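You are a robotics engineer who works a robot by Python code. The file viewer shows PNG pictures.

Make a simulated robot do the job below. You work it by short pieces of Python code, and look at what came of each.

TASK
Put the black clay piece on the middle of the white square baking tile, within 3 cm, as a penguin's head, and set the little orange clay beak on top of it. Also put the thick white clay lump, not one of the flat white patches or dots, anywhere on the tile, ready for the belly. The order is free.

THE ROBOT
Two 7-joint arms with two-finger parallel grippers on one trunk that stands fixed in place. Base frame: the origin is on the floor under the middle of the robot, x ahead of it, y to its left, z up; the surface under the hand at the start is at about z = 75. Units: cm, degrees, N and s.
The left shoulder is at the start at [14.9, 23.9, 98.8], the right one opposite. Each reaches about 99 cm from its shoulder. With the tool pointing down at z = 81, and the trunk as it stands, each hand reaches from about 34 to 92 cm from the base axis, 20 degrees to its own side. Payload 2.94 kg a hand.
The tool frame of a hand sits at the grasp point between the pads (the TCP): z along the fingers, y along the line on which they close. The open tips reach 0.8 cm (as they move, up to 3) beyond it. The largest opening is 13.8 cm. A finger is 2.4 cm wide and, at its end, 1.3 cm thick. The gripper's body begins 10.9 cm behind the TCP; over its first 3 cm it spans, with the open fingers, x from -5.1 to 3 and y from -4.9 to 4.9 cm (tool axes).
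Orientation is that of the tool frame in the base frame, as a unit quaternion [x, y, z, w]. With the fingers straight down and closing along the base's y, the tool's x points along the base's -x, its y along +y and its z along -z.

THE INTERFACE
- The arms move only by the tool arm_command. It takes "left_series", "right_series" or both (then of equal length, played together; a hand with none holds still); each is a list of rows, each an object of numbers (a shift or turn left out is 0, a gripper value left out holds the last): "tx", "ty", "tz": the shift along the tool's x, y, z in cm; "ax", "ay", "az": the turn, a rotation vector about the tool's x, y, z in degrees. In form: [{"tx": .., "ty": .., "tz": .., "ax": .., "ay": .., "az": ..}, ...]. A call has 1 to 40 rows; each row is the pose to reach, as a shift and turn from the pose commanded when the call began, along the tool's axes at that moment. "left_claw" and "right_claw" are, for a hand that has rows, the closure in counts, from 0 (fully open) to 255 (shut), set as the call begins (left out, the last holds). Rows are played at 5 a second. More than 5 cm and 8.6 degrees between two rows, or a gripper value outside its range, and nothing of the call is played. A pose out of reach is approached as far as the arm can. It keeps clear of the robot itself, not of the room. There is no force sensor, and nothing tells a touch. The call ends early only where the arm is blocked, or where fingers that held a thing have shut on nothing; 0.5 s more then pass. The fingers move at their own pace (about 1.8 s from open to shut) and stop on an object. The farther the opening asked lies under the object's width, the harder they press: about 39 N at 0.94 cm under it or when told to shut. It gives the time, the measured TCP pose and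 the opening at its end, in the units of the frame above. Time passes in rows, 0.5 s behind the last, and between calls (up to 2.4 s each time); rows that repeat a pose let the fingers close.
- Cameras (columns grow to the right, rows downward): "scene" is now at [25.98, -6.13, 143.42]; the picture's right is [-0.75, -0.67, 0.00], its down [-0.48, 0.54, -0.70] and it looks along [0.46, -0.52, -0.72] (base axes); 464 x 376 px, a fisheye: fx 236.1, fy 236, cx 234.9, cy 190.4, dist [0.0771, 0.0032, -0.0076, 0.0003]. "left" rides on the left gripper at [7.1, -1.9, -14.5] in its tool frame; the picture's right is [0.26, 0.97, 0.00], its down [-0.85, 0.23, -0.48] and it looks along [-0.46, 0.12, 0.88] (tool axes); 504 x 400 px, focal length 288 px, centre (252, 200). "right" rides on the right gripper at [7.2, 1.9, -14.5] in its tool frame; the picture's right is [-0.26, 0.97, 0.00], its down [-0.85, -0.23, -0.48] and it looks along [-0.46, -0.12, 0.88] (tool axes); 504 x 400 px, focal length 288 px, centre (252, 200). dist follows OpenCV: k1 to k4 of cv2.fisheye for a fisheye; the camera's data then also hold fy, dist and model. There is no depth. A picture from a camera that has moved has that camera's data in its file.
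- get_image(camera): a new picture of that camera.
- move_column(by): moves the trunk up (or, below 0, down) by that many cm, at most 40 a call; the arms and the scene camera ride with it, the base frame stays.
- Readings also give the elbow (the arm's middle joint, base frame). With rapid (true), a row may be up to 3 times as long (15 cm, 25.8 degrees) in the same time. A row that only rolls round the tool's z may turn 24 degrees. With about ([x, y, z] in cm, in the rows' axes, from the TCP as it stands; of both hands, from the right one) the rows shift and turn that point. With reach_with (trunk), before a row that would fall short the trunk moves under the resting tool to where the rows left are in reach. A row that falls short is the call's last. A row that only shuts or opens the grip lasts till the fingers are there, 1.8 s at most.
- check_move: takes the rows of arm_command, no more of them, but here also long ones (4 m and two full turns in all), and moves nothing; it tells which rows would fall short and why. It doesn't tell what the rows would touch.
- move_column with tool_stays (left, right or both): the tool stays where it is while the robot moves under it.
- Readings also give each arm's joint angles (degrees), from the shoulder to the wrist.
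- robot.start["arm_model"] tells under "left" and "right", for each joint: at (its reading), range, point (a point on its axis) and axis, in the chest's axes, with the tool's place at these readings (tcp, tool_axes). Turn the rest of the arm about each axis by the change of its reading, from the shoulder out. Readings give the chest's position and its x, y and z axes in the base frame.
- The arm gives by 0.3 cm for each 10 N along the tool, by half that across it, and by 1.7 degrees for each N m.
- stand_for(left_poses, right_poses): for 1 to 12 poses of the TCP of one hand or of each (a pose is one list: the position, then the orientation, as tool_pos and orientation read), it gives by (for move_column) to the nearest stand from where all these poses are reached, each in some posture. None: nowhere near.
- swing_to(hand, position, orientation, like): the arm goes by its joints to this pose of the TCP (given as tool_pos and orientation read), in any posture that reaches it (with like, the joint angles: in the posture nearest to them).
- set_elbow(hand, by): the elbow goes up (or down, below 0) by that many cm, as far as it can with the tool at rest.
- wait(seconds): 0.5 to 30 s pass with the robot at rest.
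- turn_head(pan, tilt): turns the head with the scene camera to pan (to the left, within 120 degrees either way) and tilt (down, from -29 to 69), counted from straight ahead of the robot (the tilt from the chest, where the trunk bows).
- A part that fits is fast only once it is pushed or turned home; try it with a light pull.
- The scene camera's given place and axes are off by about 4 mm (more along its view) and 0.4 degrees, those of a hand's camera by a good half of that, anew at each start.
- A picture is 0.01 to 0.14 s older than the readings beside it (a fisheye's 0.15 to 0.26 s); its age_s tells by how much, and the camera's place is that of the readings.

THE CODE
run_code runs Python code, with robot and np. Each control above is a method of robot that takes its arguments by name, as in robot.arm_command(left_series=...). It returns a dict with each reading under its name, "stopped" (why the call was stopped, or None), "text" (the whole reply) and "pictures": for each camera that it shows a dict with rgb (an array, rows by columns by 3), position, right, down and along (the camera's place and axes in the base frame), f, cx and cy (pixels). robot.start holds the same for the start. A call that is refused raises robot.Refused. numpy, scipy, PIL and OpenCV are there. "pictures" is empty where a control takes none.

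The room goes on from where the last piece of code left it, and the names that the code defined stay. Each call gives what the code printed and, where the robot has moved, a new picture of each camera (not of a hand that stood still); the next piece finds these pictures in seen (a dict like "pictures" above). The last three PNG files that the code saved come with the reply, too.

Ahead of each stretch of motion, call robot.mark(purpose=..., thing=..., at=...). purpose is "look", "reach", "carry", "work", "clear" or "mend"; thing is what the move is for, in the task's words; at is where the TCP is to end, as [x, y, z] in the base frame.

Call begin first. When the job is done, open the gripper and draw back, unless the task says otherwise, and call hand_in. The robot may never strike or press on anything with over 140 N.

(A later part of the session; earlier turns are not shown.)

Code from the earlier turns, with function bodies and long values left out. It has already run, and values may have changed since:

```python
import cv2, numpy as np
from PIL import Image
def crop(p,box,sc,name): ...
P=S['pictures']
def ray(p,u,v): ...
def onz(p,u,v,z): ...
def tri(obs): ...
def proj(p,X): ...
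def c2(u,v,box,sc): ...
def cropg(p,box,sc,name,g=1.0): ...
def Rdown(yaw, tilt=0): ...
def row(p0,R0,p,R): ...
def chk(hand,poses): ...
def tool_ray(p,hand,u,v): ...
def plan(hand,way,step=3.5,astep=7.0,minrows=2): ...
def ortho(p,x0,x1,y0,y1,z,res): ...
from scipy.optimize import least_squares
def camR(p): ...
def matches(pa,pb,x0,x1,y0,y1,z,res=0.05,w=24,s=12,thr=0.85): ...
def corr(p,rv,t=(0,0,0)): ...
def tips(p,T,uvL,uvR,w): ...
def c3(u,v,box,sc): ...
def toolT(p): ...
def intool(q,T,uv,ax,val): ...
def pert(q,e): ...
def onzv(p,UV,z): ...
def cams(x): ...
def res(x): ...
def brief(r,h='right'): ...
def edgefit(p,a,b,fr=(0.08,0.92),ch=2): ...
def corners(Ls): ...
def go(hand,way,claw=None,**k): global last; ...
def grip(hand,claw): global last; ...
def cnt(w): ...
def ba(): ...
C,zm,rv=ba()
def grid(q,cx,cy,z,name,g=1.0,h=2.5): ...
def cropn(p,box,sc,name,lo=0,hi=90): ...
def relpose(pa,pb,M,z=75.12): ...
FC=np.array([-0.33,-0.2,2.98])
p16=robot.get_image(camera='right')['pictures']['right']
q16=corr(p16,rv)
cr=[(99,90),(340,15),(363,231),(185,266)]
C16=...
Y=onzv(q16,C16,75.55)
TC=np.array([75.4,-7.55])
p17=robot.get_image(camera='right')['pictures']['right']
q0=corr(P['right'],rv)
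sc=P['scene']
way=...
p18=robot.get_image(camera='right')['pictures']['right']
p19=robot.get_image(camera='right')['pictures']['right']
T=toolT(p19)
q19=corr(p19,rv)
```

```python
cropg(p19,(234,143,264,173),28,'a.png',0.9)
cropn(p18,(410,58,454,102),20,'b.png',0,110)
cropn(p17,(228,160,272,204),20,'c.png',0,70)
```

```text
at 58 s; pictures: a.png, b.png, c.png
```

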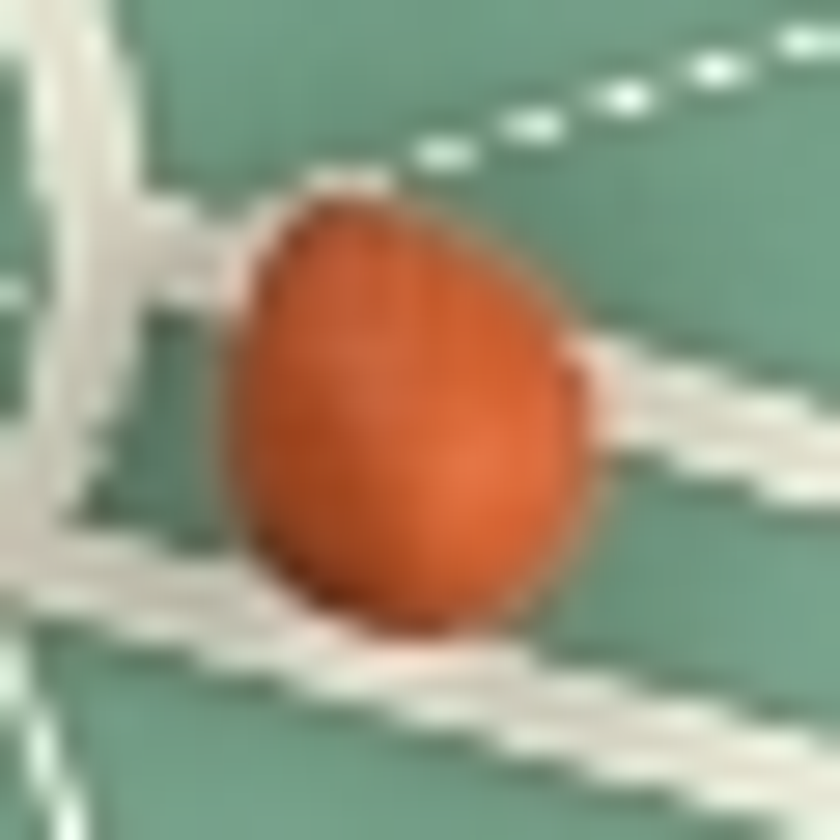

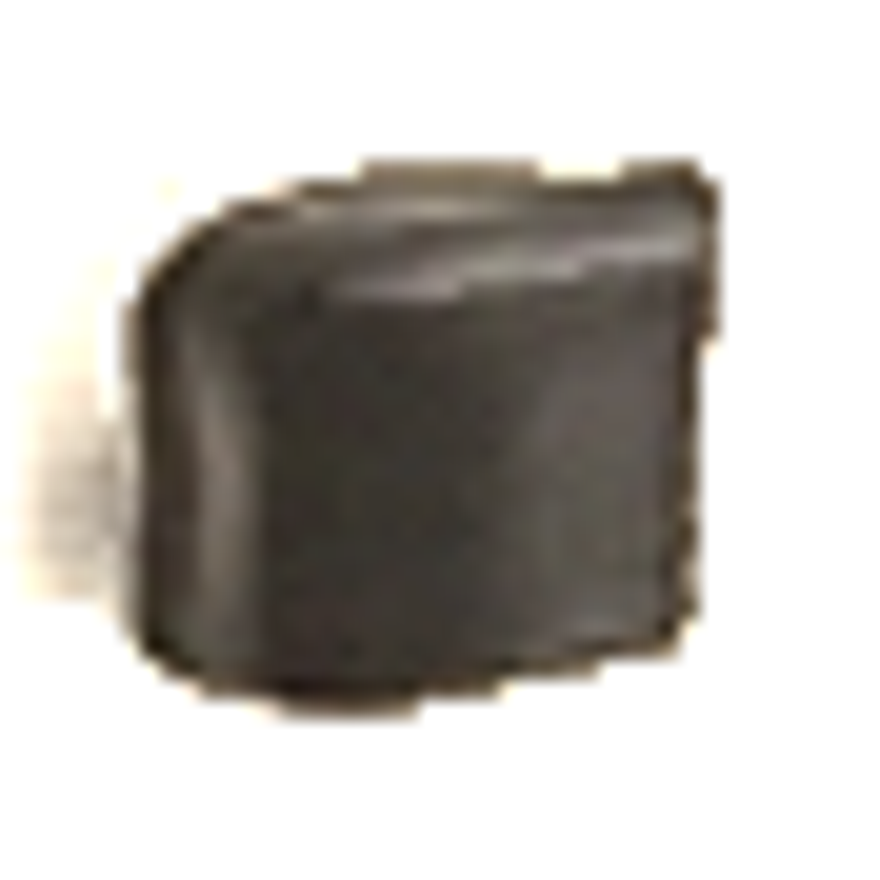

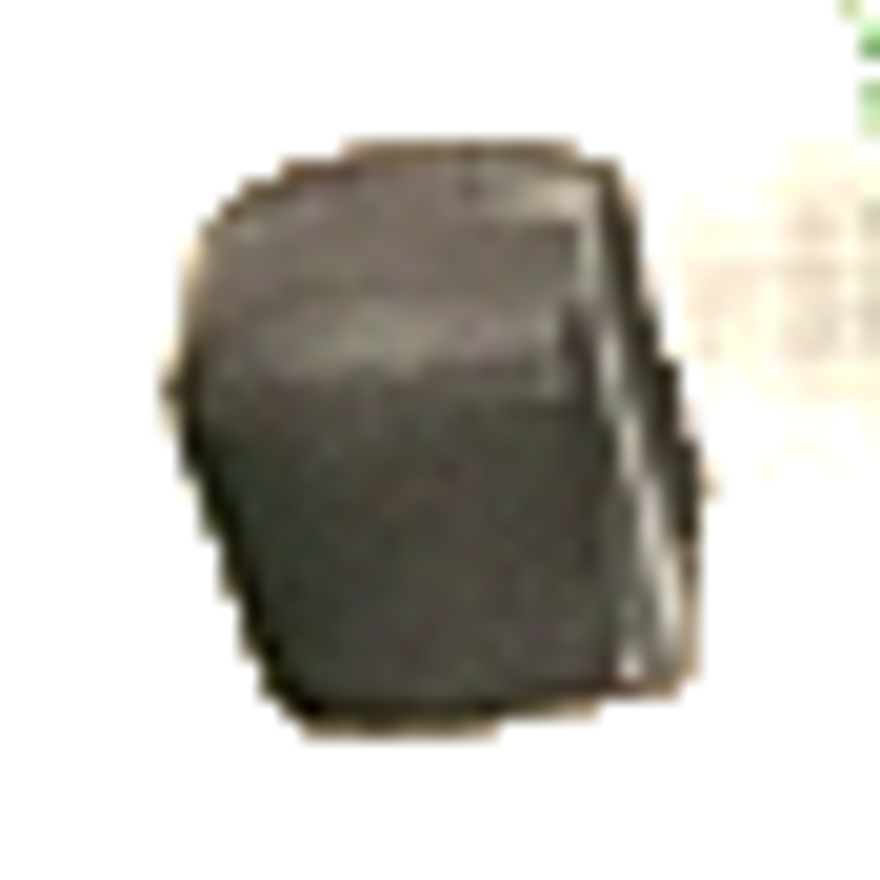

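```python
T=toolT(p19);c=onz(q19,*c3(408,440,(234,143),28),75.5);fc=T[0]+T[1].apply(FC);print(c,fc)
BE=np.array([37.9,-86.1])+(c-fc)[:2]
robot.mark(purpose='reach',thing='little orange clay beak',at=[*BE,78.25])
r=go('right',[([*BE,80.5],Rdown(-55)),([*BE,78.25],Rdown(-55))],claw=cnt(2.3),step=1.3)
p20=robot.get_image(camera='right')['pictures']['right'];T=toolT(p20);print(T[0],T[0]+T[1].apply(FC))
q20=corr(p20,rv);grid(q20,37.7,-86.6,75.5,'a.png',1.0,2.0)
cropg(p20,(220,150,280,205),16,'b.png',0.8)
Mx,A,B=matches(p19,p20,22,56,-102,-68,75.12);print(len(Mx),relpose(p19,p20,Mx))
# head top
TILE=Y.copy()
def fit_tile(p,edges):
    q=corr(p,rv);pts=[]
    for i,fr in edges:
        a=TILE[i]+fr[0]*(TILE[(i+1)%4]-TILE[i]);b=TILE[i]+fr[1]*(TILE[(i+1)%4]-TILE[i])
        L=edgefit(p,proj(q,a),proj(q,b),(0,1));L=L/np.linalg.norm(L[:2]);pts+=[(a,L),(b,L)]
    def f(e):
        qq=pert(q,e);return np.r_[[L@np.r_[proj(qq,X),1]/0.2 for X,L in pts],e[:3]/0.1,e[3:]/0.15]
    o=least_squares(f,np.zeros(6));print('fit',o.x,np.abs(o.fun).max().round(2));return pert(q,o.x)
f17=fit_tile(p17,[(0,(0.05,0.95)),(1,(0.05,0.95)),(2,(0.02,0.15)),(3,(0.35,0.95))])
f18=fit_tile(p18,[(2,(0.2,0.95)),(3,(0.05,0.7))])
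print(tri([(f17,*c3(670,690,(228,160),20)),(f18,*c3(685,645,(410,58),20))]))
for z in (76.4,76.6,76.8,77.0):
    print(z,[((proj(f18,onz(f17,*c3(*uv,(228,160),20),z))-(410,58))*20).round() for uv in [(200,400),(290,715),(680,690),(610,380),(450,380),(450,730)]])
```

```text
[ 37.67 -86.67  75.5 ] [ 37.8  -86.58  79.45]
7 rows
t 59.8 stopped None [37.76, -86.17, 78.25] [0.463, 0.886, 0.002, -0.002] w 2.36 [81.4, 118.4, -89.7, 69.9, 118.1, -78.3, 22.1] [14.27, -59.88, 109.5]
[ 37.65 -86.18  78.31] [ 37.67 -86.55  75.33]
66 [-0.02 -0.07 -0.15 -0.05  0.07 -0.05]
fit [ 0.02  0.03 -0.05 -0.01 -0.11  0.05] 0.75
fit [ 0.03  0.04  0.02 -0.05  0.04 -0.05] 0.99
(array([76.63, -7.41, 76.91]), [0.03, 0.03])
76.4 [array([226., 370.]), array([215., 716.]), array([586., 687.]), array([614., 346.]), array([465., 347.]), array([360., 732.])]
76.6 [array([267., 347.]), array([255., 694.]), array([626., 665.]), array([654., 323.]), array([506., 324.]), array([399., 710.])]
76.8 [array([309., 323.]), array([295., 671.]), array([666., 642.]), array([696., 300.]), array([547., 300.]), array([440., 687.])]
77.0 [array([351., 299.]), array([337., 647.]), array([707., 618.]), array([738., 276.]), array([590., 276.]), array([481., 663.])]
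at 60 s; pictures: scene, right, a.png, b.png
```

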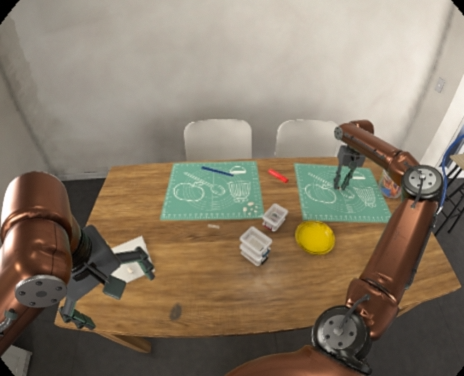

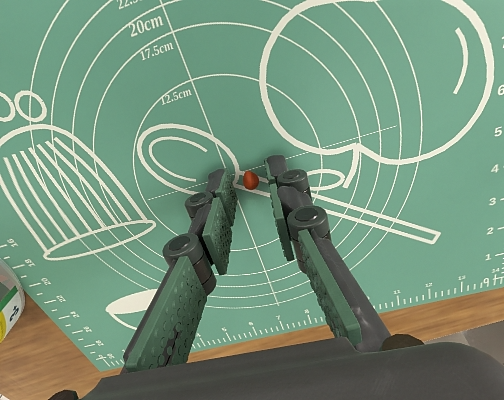

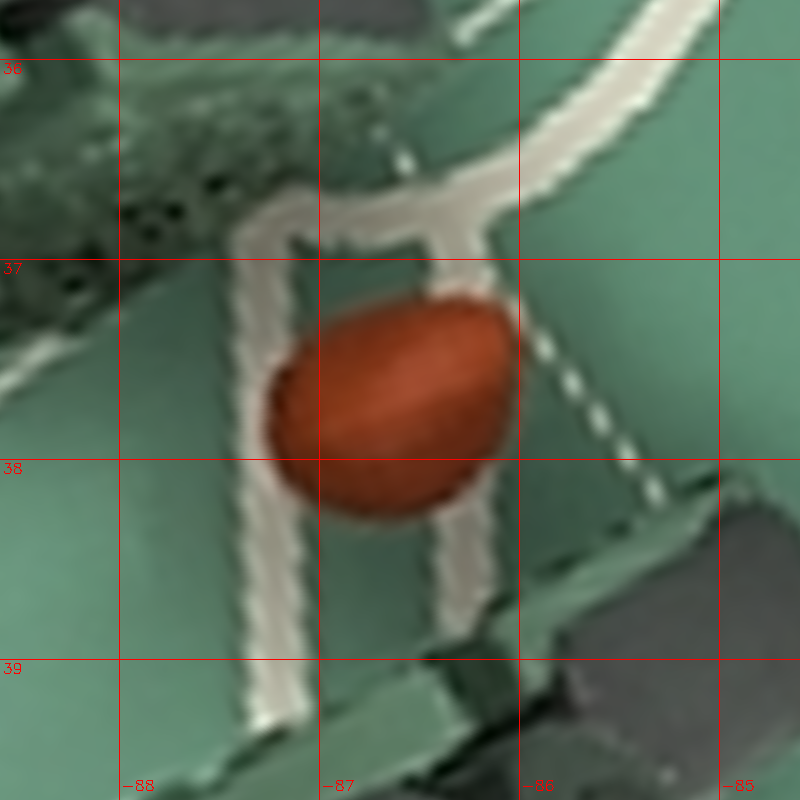

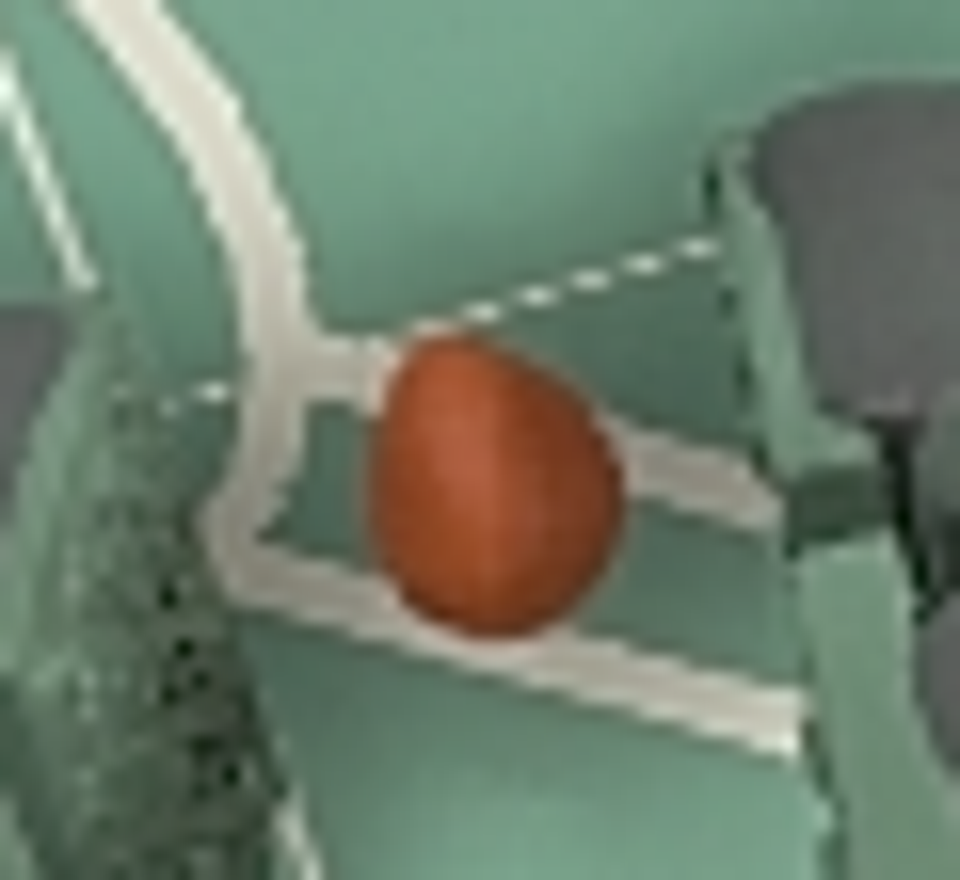

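```python
r=grip('right',240)
p21=robot.get_image(camera='right')['pictures']['right'];T=toolT(p21);print(T[0])
cropg(p21,(220,150,280,205),16,'b.png',0.8)
```

```text
t 60.5 stopped None [37.47, -86.08, 78.36] [0.462, 0.887, 0.0, 0.002] w 0.77 [81.3, 118.9, -89.7, 70.6, 118.0, -77.6, 22.2] [13.98, -59.88, 109.8]
[ 37.57 -86.15  78.42]
at 61 s; pictures: scene, right, b.png
```

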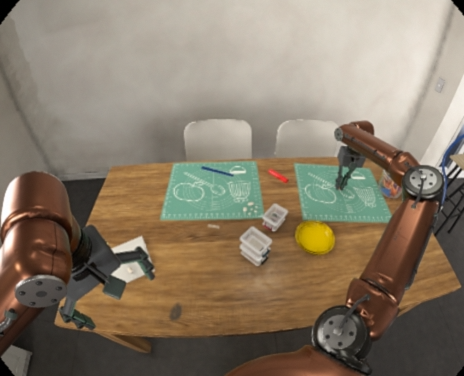

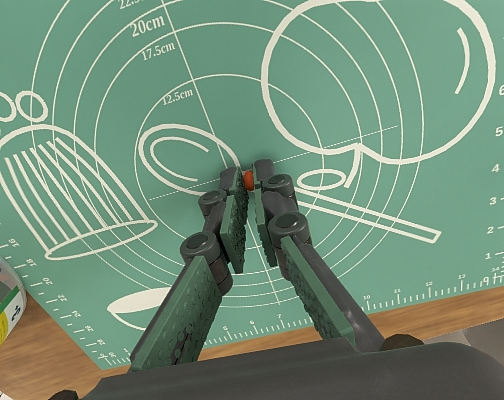

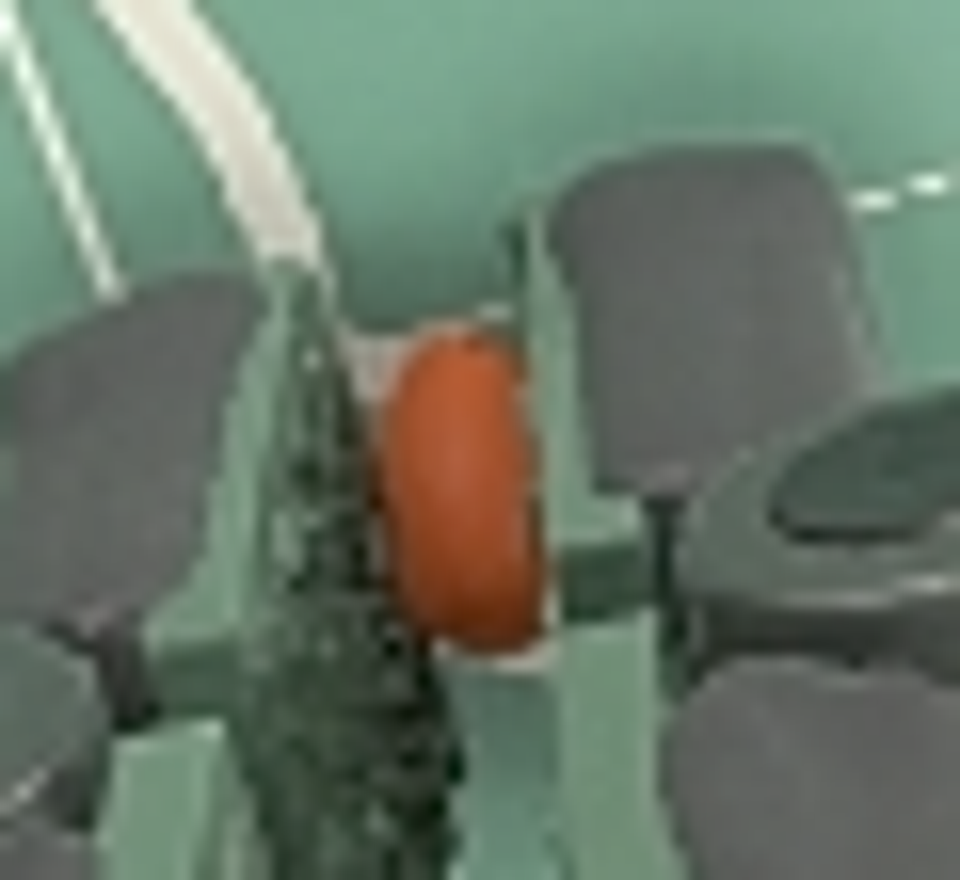

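```python
def orange(p,box=(225,150,275,205)):
    a=np.asarray(p['rgb']).astype(float)[box[1]:box[3],box[0]:box[2]]
    m=(a[...,0]>1.5*a[...,1])&(a[...,0]>50);v,u=np.nonzero(m)
    return (np.array([u.mean()+box[0]+0.5,v.mean()+box[1]+0.5]) if len(u) else np.zeros(2)),len(u)
o0=orange(p21);print(o0)
robot.mark(purpose='carry',thing='little orange clay beak',at=[75.5,-7.55,80.0])
r=go('right',[([*BE,79.9],Rdown(-55))],step=0.7)
p=robot.get_image(camera='right')['pictures']['right'];o1=orange(p);print(o1)
cropg(p,(220,150,280,205),16,'a.png',0.8)
if np.linalg.norm(o1[0]-o0[0])<1.5 and not r['stopped']:
    r=go('right',[([38.8,-85.6,81.5],Rdown(-55)),([42,-83.7,82.5],Rdown(-53)),([51,-77.5,83],Rdown(-48)),([61,-66.5,83],Rdown(-40)),([69,-47,83],Rdown(-29)),([73.5,-24,83],Rdown(-20)),([75.1,-11,82.6],Rdown(-18)),([75.5,-7.55,81.3],Rdown(-18))],step=2.9)
p22=robot.get_image(camera='right')['pictures']['right'];print(toolT(p22)[0],orange(p22))
cropg(p22,(220,150,280,205),16,'b.png',0.8)
```

```text
(array([248.87, 181.15]), 164)
6 rows
t 62.0 stopped None [37.65, -86.08, 79.93] [0.462, 0.887, 0.0, 0.002] w 0.77 [81.7, 119.3, -87.7, 70.2, 117.1, -80.0, 22.5] [13.65, -59.9, 110.14]
(array([248.89, 180.72]), 152)
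36 rows
t 69.7 stopped None [75.56, -7.56, 81.25] [0.159, 0.987, 0.0, -0.001] w 0.77 [109.4, 43.3, -73.4, 81.2, 98.6, -93.8, 80.3] [50.77, -33.54, 104.6]
[75.63 -7.55 81.29] (array([249.08, 179.51]), 142)
at 70 s; pictures: scene, right, a.png, b.png
```

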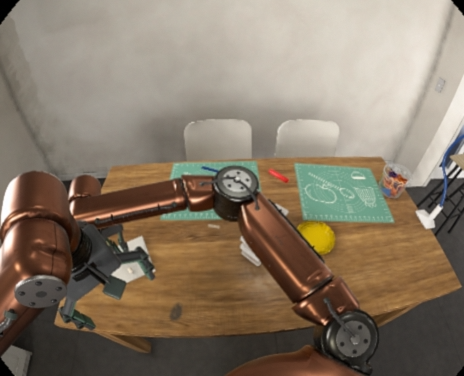

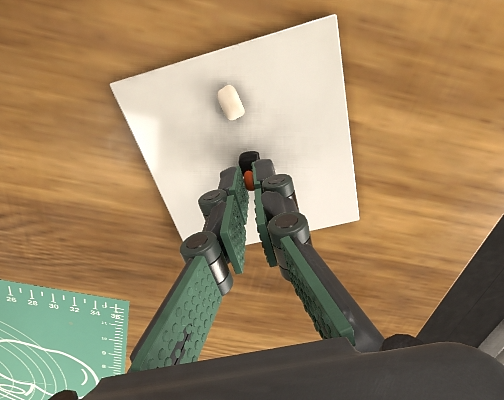

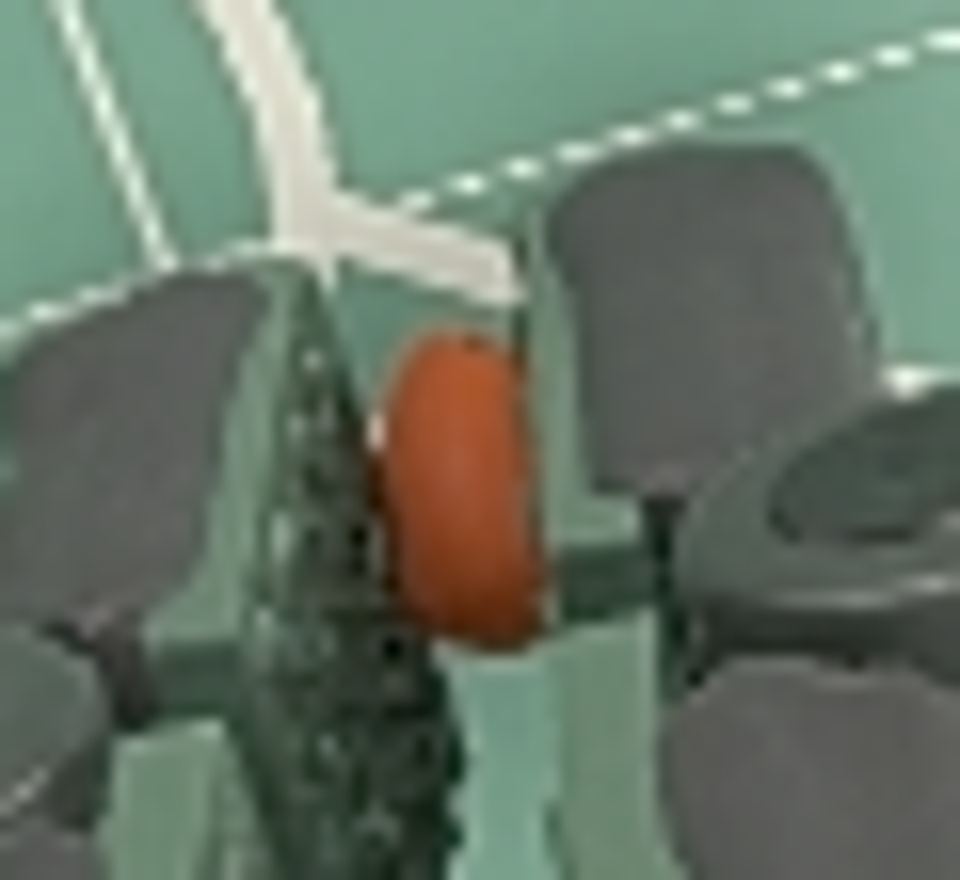

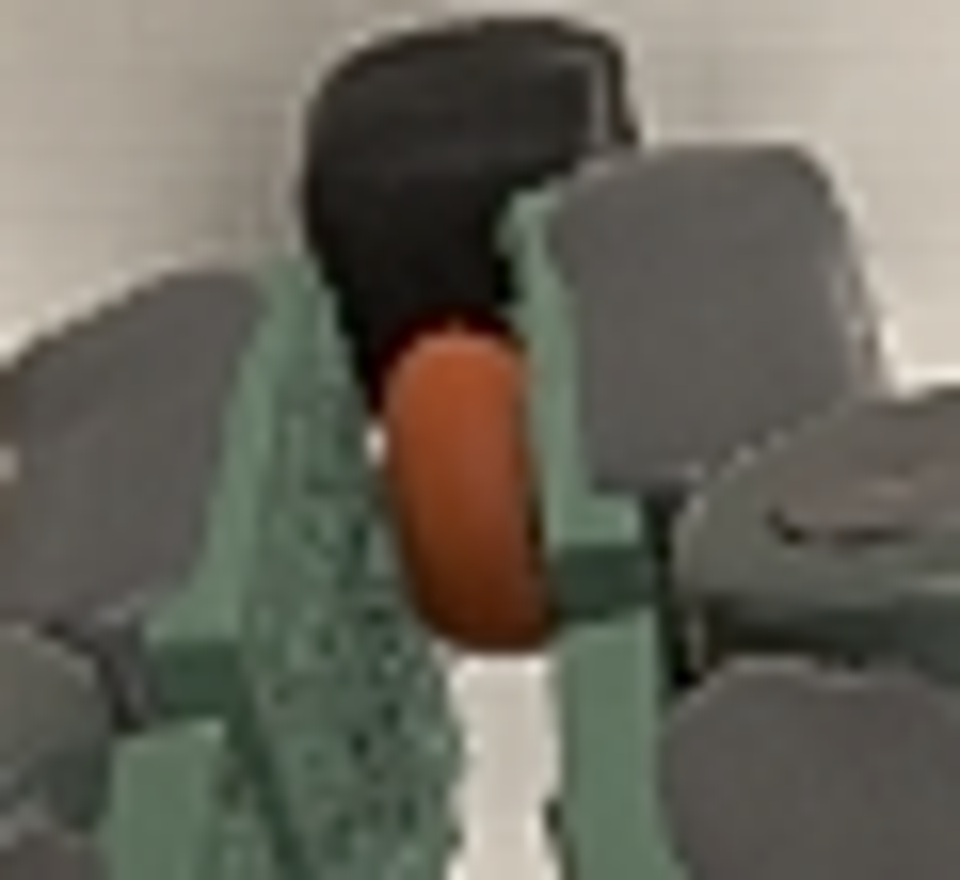

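```python
E=[(0,(0.05,0.95)),(1,(0.05,0.95)),(2,(0.02,0.2)),(3,(0.35,0.95))]
f22=fit_tile(p22,E)
top=np.array([onz(f17,*c3(*uv,(228,160),20),76.82) for uv in [(200,400),(290,715),(660,690),(600,370)]]);print(top,top.mean(0))
HT=top.mean(0)
print('body centre',tri([(f17,*c3(440,440,(228,160),20)),(f18,*c3(425,432,(410,58),20))]))
Mx,A,B=matches(p19,p21,22,56,-102,-68,75.12);e=relpose(p19,p21,Mx);print(e)
q21=pert(corr(p21,rv),e*0.6);print('cam over mat',q21['position'][2]-75.12)
for h in (0.3,0.4,0.5):
    Xb=onz(q21,*c3(480,500,(220,150),16),75.12+h);bc=camR(q21).T@(Xb-q21['position'])
    X=f22['position']+camR(f22)@bc;print(h,X,'bottom',X[2]-h,'off',HT-X,Rdown(-18).inv().apply(HT-X))
print('beak height by scene',tri([(q19,*c3(408,430,(234,143),28)),(q20,*c3(495,492,(220,150),16))]))
```

```text
fit [-0.08  0.03  0.06 -0.03 -0.13  0.02] 0.87
[[74.99 -8.12 76.82]
 [76.05 -8.5  76.82]
 [76.62 -7.46 76.82]
 [75.58 -7.02 76.82]] [75.81 -7.77 76.82]
body centre (array([75.71, -7.7 , 76.32]), [0.02, 0.02])
[-0.07 -0.12 -0.23 -0.04  0.06 -0.02]
cam over mat 17.700529221525443
0.3 [75.94 -7.9  78.5 ] bottom 78.20112218619256 off [-0.13  0.13 -1.68] [0.16 0.08 1.68]
0.4 [75.9  -7.88 78.6 ] bottom 78.20131848391448 off [-0.09  0.1  -1.78] [0.12 0.07 1.78]
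0.5 [75.87 -7.85 78.7 ] bottom 78.2015147816364 off [-0.06  0.08 -1.88] [0.08 0.06 1.88]
beak height by scene (array([ 37.68, -86.57,  75.65]), [0.04, 0.04])
at 70 s; pictures: none, as the robot has not moved
```

```python
PL=np.array([75.39,-7.45])
robot.mark(purpose='carry',thing='little orange clay beak',at=[*PL,79.85])
r=go('right',[([*PL,80.2],Rdown(-18))],step=0.5)
Xb=onz(q21,*c3(480,500,(220,150),16),75.52);bc=camR(q21).T@(Xb-q21['position'])
def look(name='b.png'):
    p=robot.get_image(camera='right')['pictures']['right'];f=fit_tile(p,E);X=f['position']+camR(f)@bc
    print(toolT(p)[0],'beak',X,'gap',round(X[2]-0.4-HT[2],2),'off',(HT-X)[:2],orange(p))
    cropg(p,(220,150,280,205),16,name,0.65);return p,f,X
p23,f23,X23=look()
```

```text
6 rows
t 71.2 stopped None [75.38, -7.4, 80.14] [0.158, 0.987, 0.003, -0.001] w 0.77 [108.5, 43.3, -73.6, 82.2, 97.9, -92.9, 80.9] [51.01, -33.39, 103.82]
fit [ 0.08  0.09  0.03  0.02 -0.12 -0.03] 0.87
[75.3  -7.42 80.24] beak [75.74 -7.68 77.51] gap 0.29 off [ 0.07 -0.1 ] (array([249.09, 180.05]), 157)
at 71 s; pictures: scene, right, b.png
```

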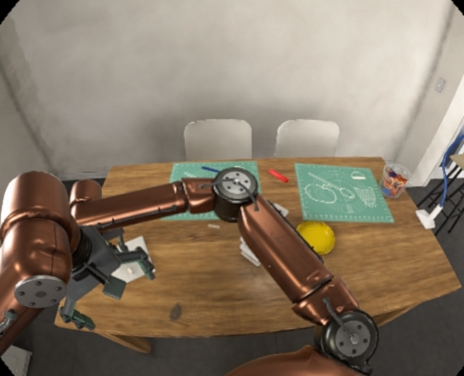

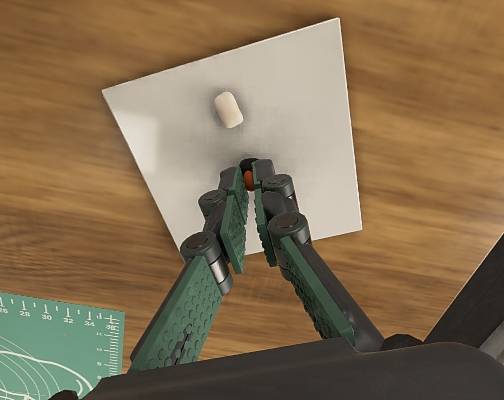

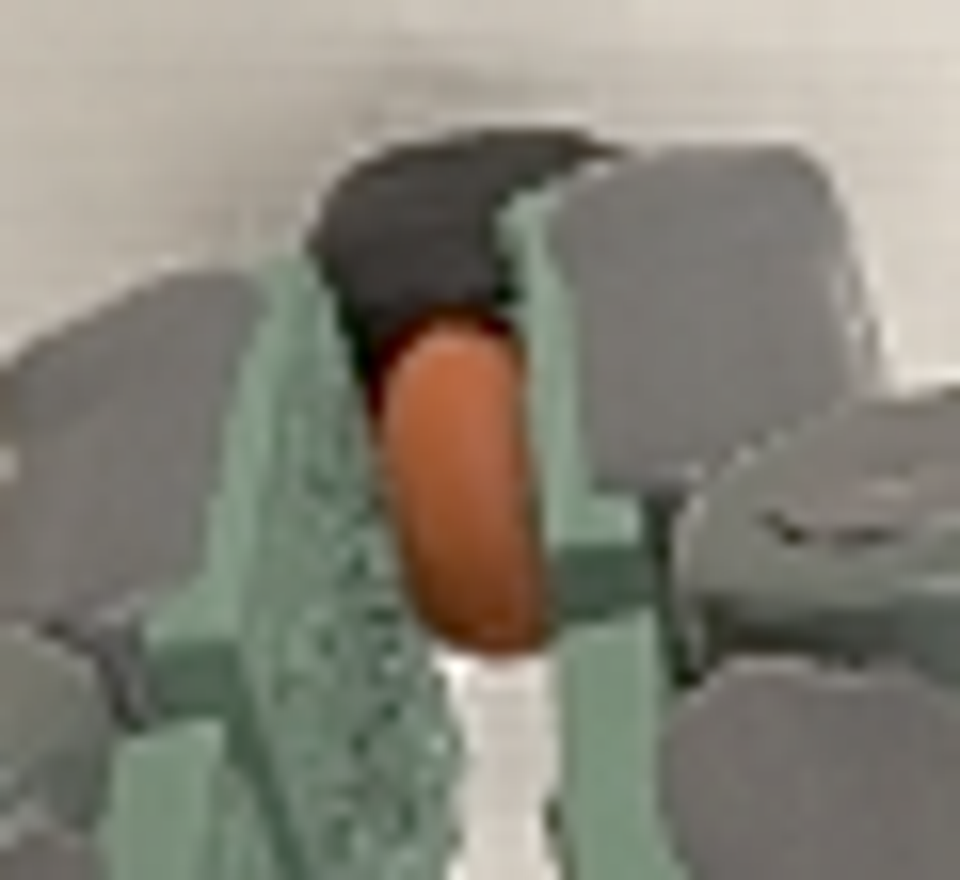

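```python
PL=PL+[0.02,-0.07]
r=go('right',[([*PL,79.82],Rdown(-18))],step=0.2,minrows=3)
p24,f24,X24=look()
```

```text
3 rows
t 72.4 stopped None [75.47, -7.46, 79.9] [0.158, 0.987, 0.003, -0.001] w 0.77 [108.2, 43.4, -73.7, 82.3, 97.7, -92.7, 80.9] [51.04, -33.76, 103.51]
fit [ 0.01  0.1   0.01  0.07 -0.12  0.04] 0.97
[75.38 -7.52 79.98] beak [75.75 -7.74 77.23] gap 0.01 off [ 0.06 -0.03] (array([248.98, 180.75]), 170)
at 72 s; pictures: scene, b.png
```

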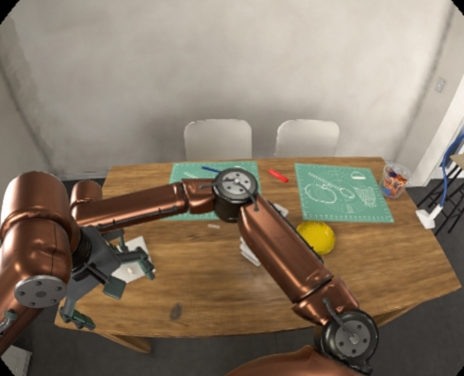

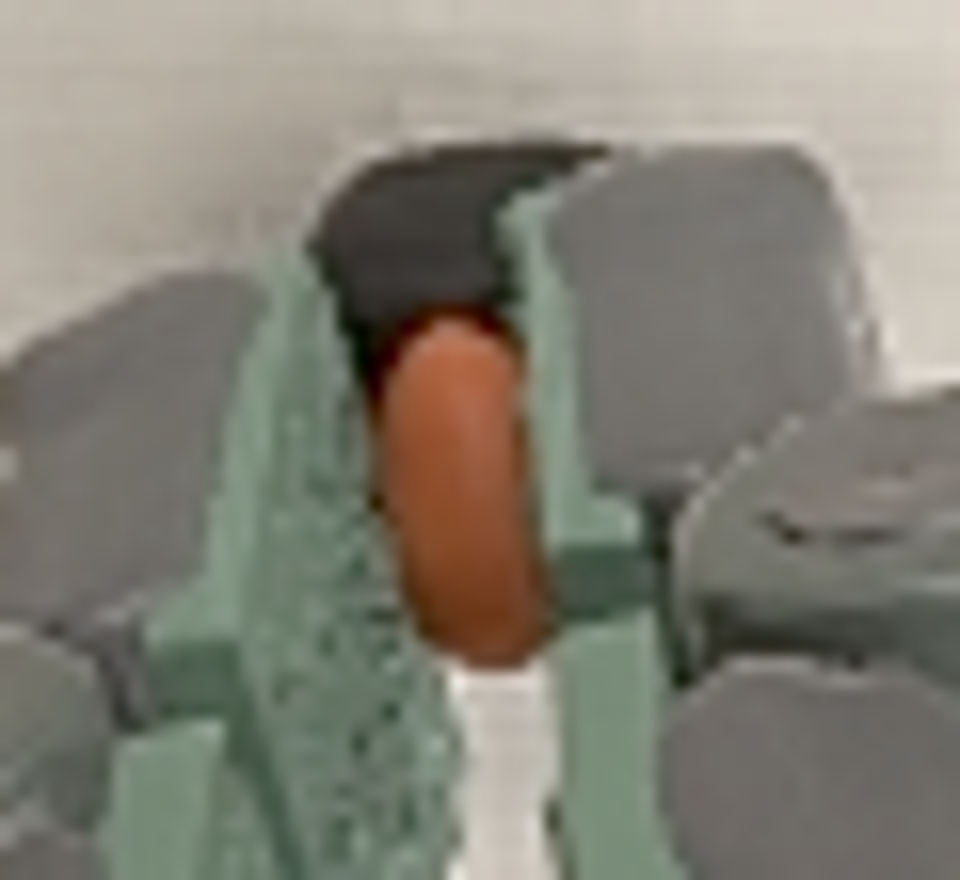

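```python
robot.mark(purpose='clear',thing='little orange clay beak',at=[*PL,83])
r=grip('right',cnt(1.9))
p25,f25,X25=look()
```

```text
t 73.2 stopped None [75.42, -7.39, 79.8] [0.158, 0.987, 0.003, -0.001] w 1.87 [108.1, 43.4, -73.7, 82.4, 97.6, -92.6, 80.9] [50.9, -33.82, 103.72]
fit [-0.03  0.15 -0.06  0.09 -0.05  0.05] 1.46
[75.45 -7.63 79.9 ] beak [75.76 -7.8  77.07] gap -0.15 off [0.05 0.03] (array([256.45, 181.08]), 248)
at 73 s; pictures: scene, right, b.png
```

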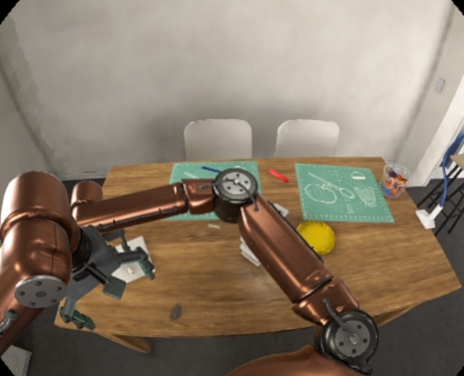

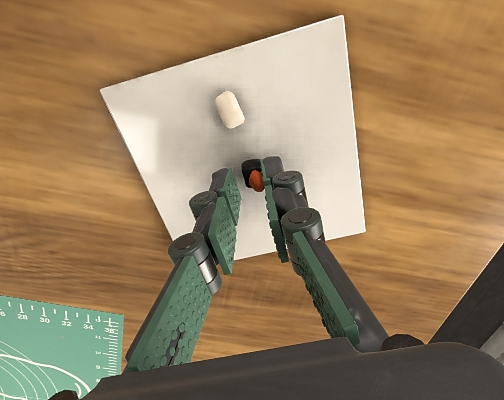

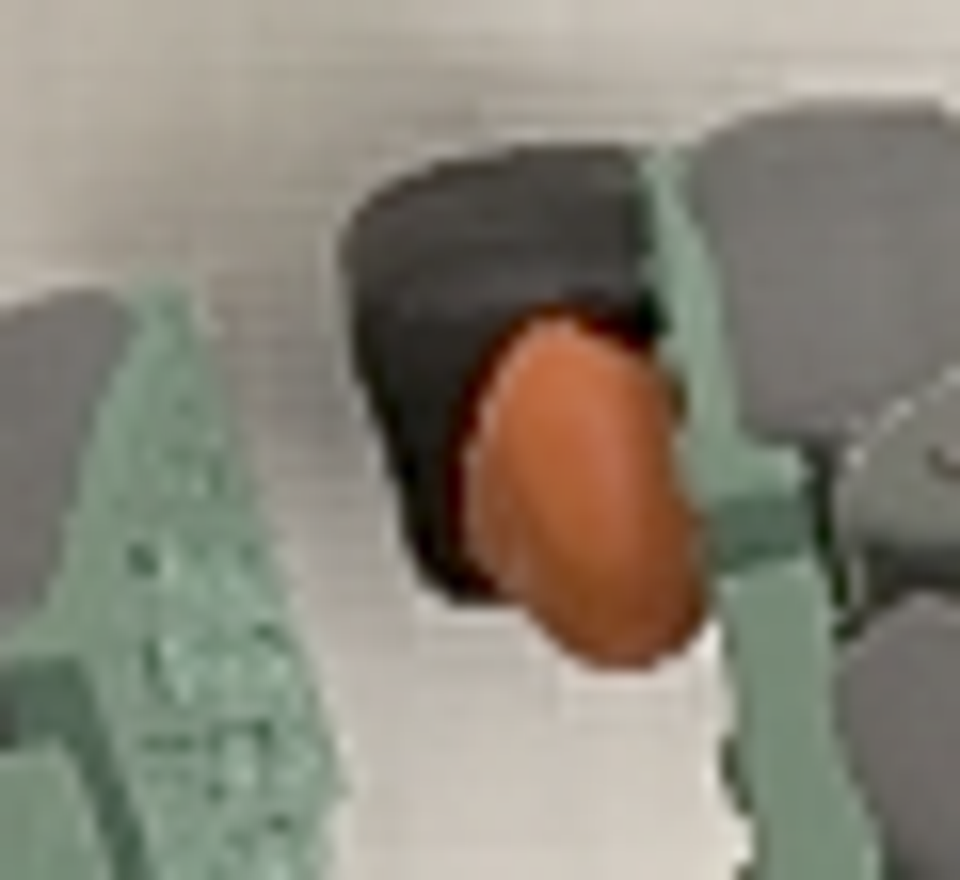

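```python
ims=[robot.get_image(camera='right')['pictures']['right'] for _ in range(3)]
print([orange(p) for p in ims])
pm=dict(ims[-1]);pm['rgb']=np.mean([np.asarray(p['rgb']).astype(float) for p in ims],0)
cropg(pm,(232,152,276,200),20,'a.png',0.6)
T=toolT(p25);q=corr(p25,rv)
im=cv2.imread('a.png')
for z in (2.98,2.6,2.2):
    a,b=[((proj(q,T[0]+T[1].apply([x,-0.2+0.935,z]))-(232,152))*20).astype(int) for x in (0.77,-1.43)]
    cv2.line(im,tuple(int(v) for v in a),tuple(int(v) for v in b),(255,0,0),1)
cv2.imwrite('b.png',im)
pl=robot.get_image(camera='left')['pictures']['left'];u=proj(pl,HT).astype(int);print(u)
cropg(pl,(u[0]-20,u[1]-20,u[0]+20,u[1]+20),20,'c.png',0.7)
```

```text
[(array([256.43, 181.11]), 247), (array([256.43, 181.13]), 247), (array([256.4 , 181.03]), 244)]
[173 243]
at 73 s; pictures: a.png, b.png, c.png
```

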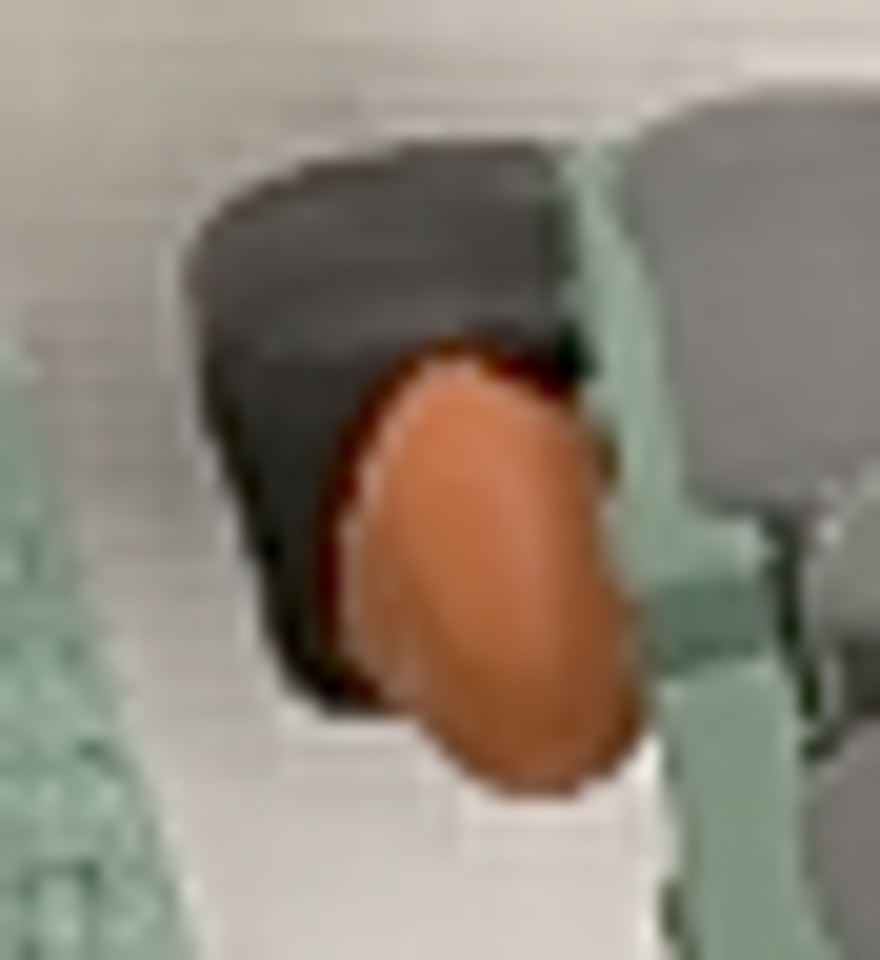

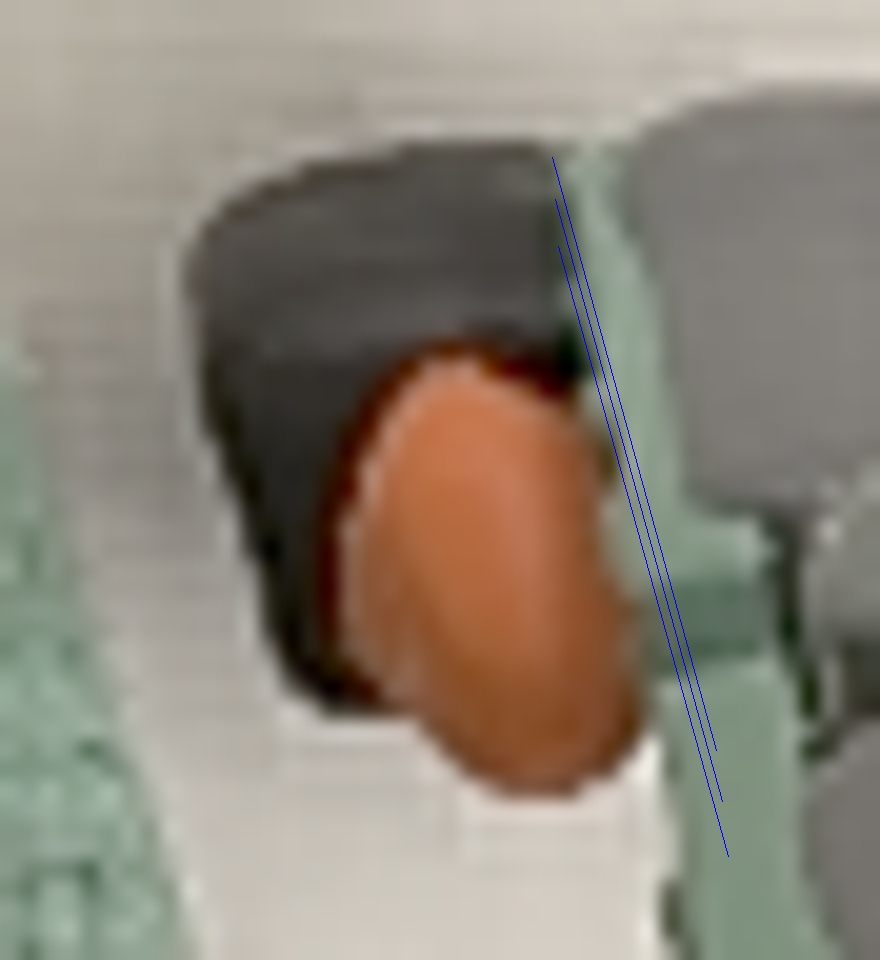

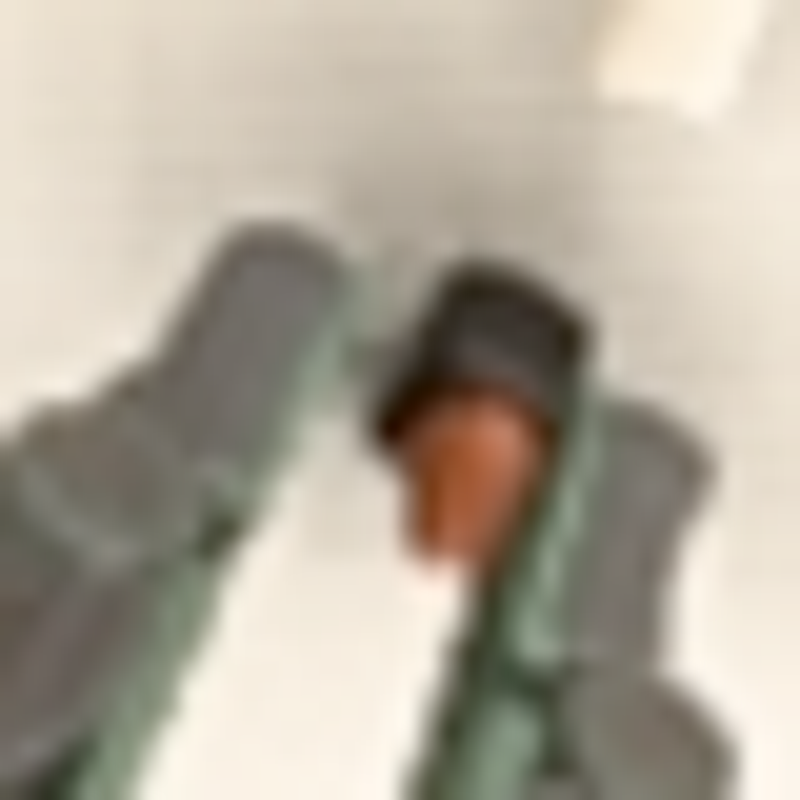

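```python
robot.mark(purpose='mend',thing='little orange clay beak',at=[*PL,80.1])
PL=PL+[0.02,0.05]
r=go('right',[([*PL,80.1],Rdown(-18))],step=0.3,minrows=2)
p26,f26,X26=look('a.png')
r=grip('right',242)
p27,f27,X27=look('b.png')
def lookL(name='c.png'):
    pl=robot.get_image(camera='left')['pictures']['left'];cropg(pl,(153,223,193,263),20,name,0.7);return pl
lookL();
```

```text
2 rows
t 74.0 stopped None [75.42, -7.44, 80.09] [0.158, 0.987, 0.003, -0.001] w 1.87 [108.4, 43.3, -73.5, 82.1, 97.8, -92.9, 80.8] [50.74, -33.66, 103.4]
fit [-0.08  0.08 -0.    0.05 -0.06  0.02] 0.77
[75.53 -7.52 80.21] beak [75.8  -7.77 77.45] gap 0.23 off [ 0.01 -0.  ] (array([256.3 , 178.45]), 231)
t 74.8 stopped None [75.37, -7.43, 80.11] [0.158, 0.987, 0.003, -0.001] w 0.71 [108.4, 43.4, -73.5, 82.2, 97.8, -92.9, 80.8] [50.74, -33.66, 103.4]
fit [-0.09  0.09 -0.    0.03 -0.09  0.04] 0.87
[75.48 -7.52 80.24] beak [75.74 -7.76 77.48] gap 0.26 off [ 0.07 -0.01] (array([248.85, 179.39]), 155)
at 75 s; pictures: scene, right, a.png, b.png, c.png
```

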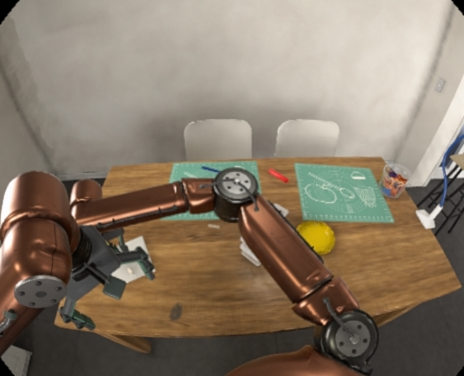

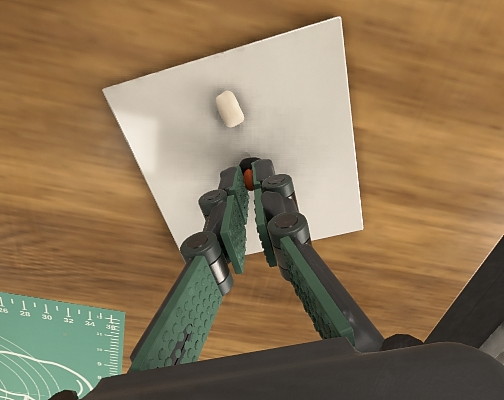

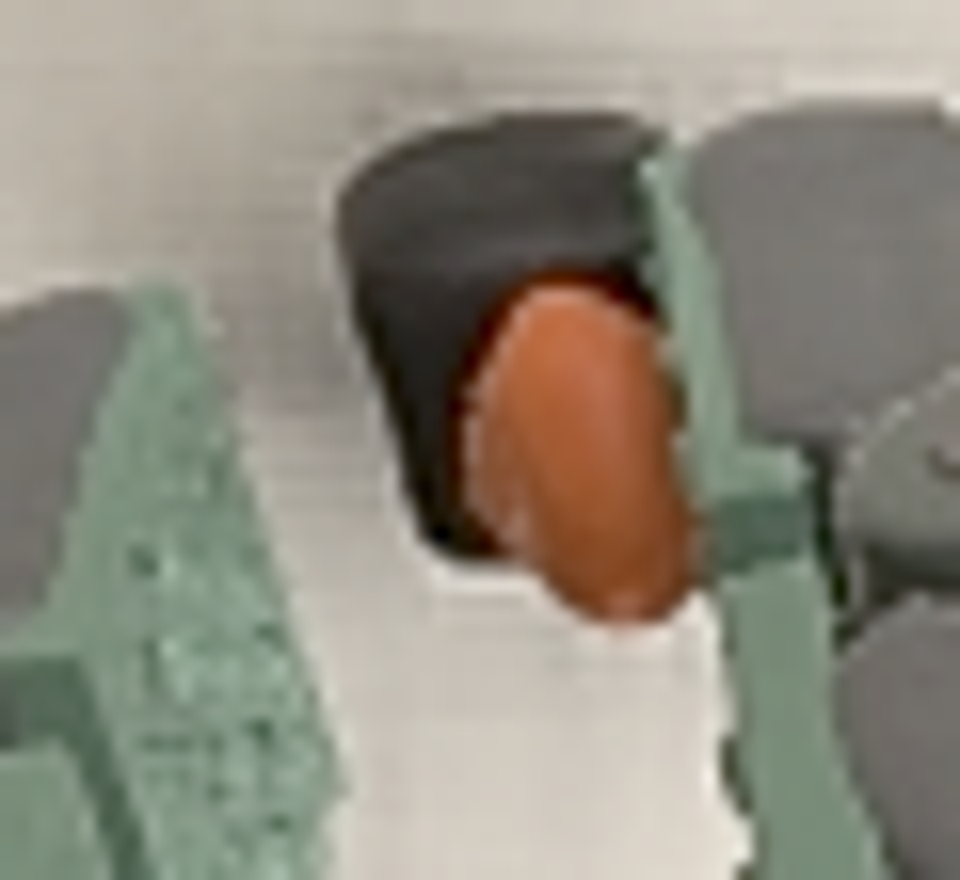

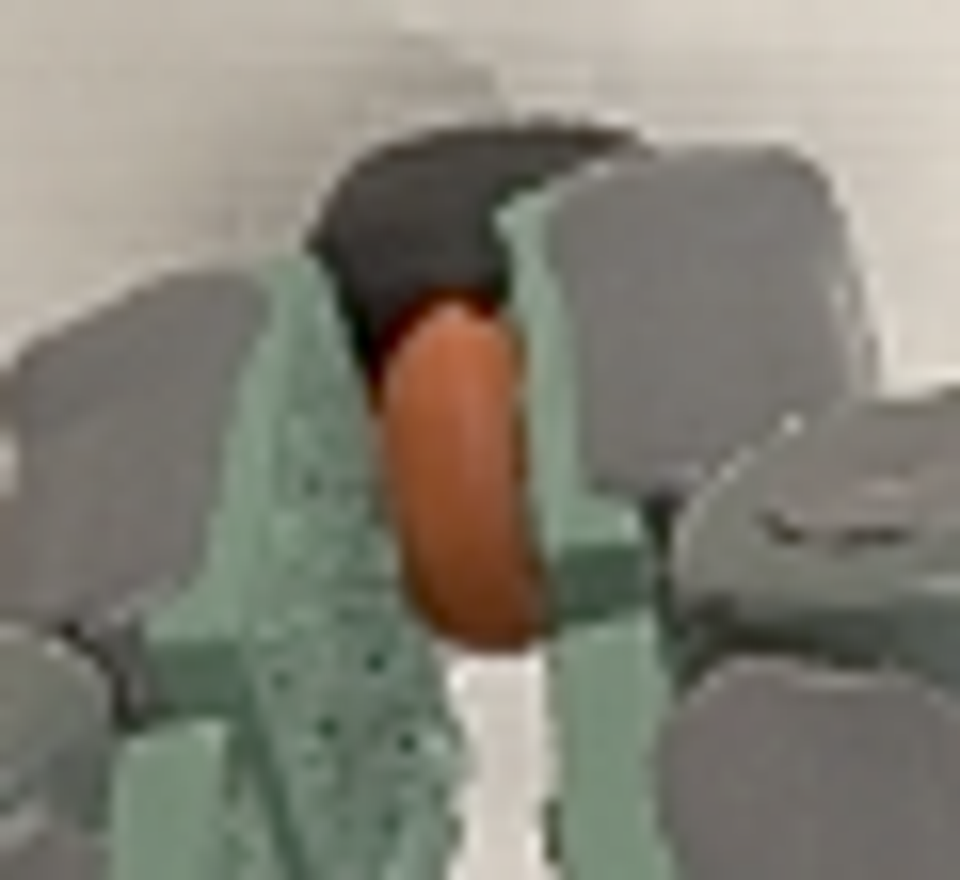

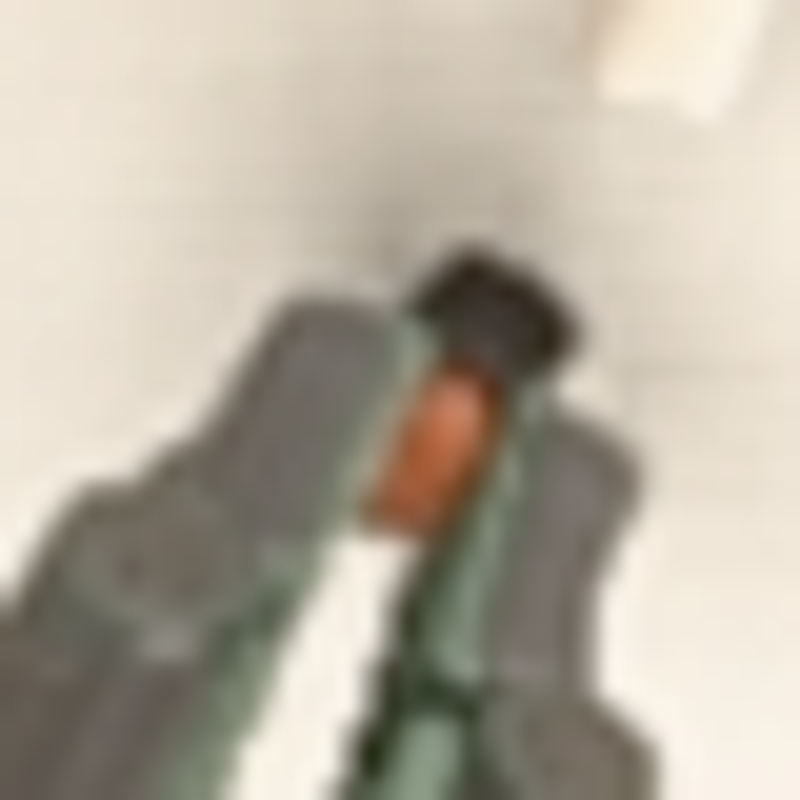

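```python
robot.mark(purpose='work',thing='little orange clay beak',at=[*PL,79.65])
r=go('right',[([*PL,79.65],Rdown(-18))],step=0.2,minrows=4)
p28,f28,X28=look('b.png');lookL();
```

```text
6 rows
t 76.2 stopped None [75.5, -7.45, 79.81] [0.158, 0.987, 0.003, -0.001] w 0.71 [108.1, 43.3, -73.5, 82.1, 97.5, -92.7, 80.7] [50.83, -33.68, 103.51]
fit [-0.03  0.05  0.01  0.01 -0.09  0.03] 0.58
[75.54 -7.51 79.87] beak [75.86 -7.8  77.13] gap -0.09 off [-0.05  0.02] (array([248.95, 180.25]), 165)
at 76 s; pictures: scene, right, b.png, c.png
```

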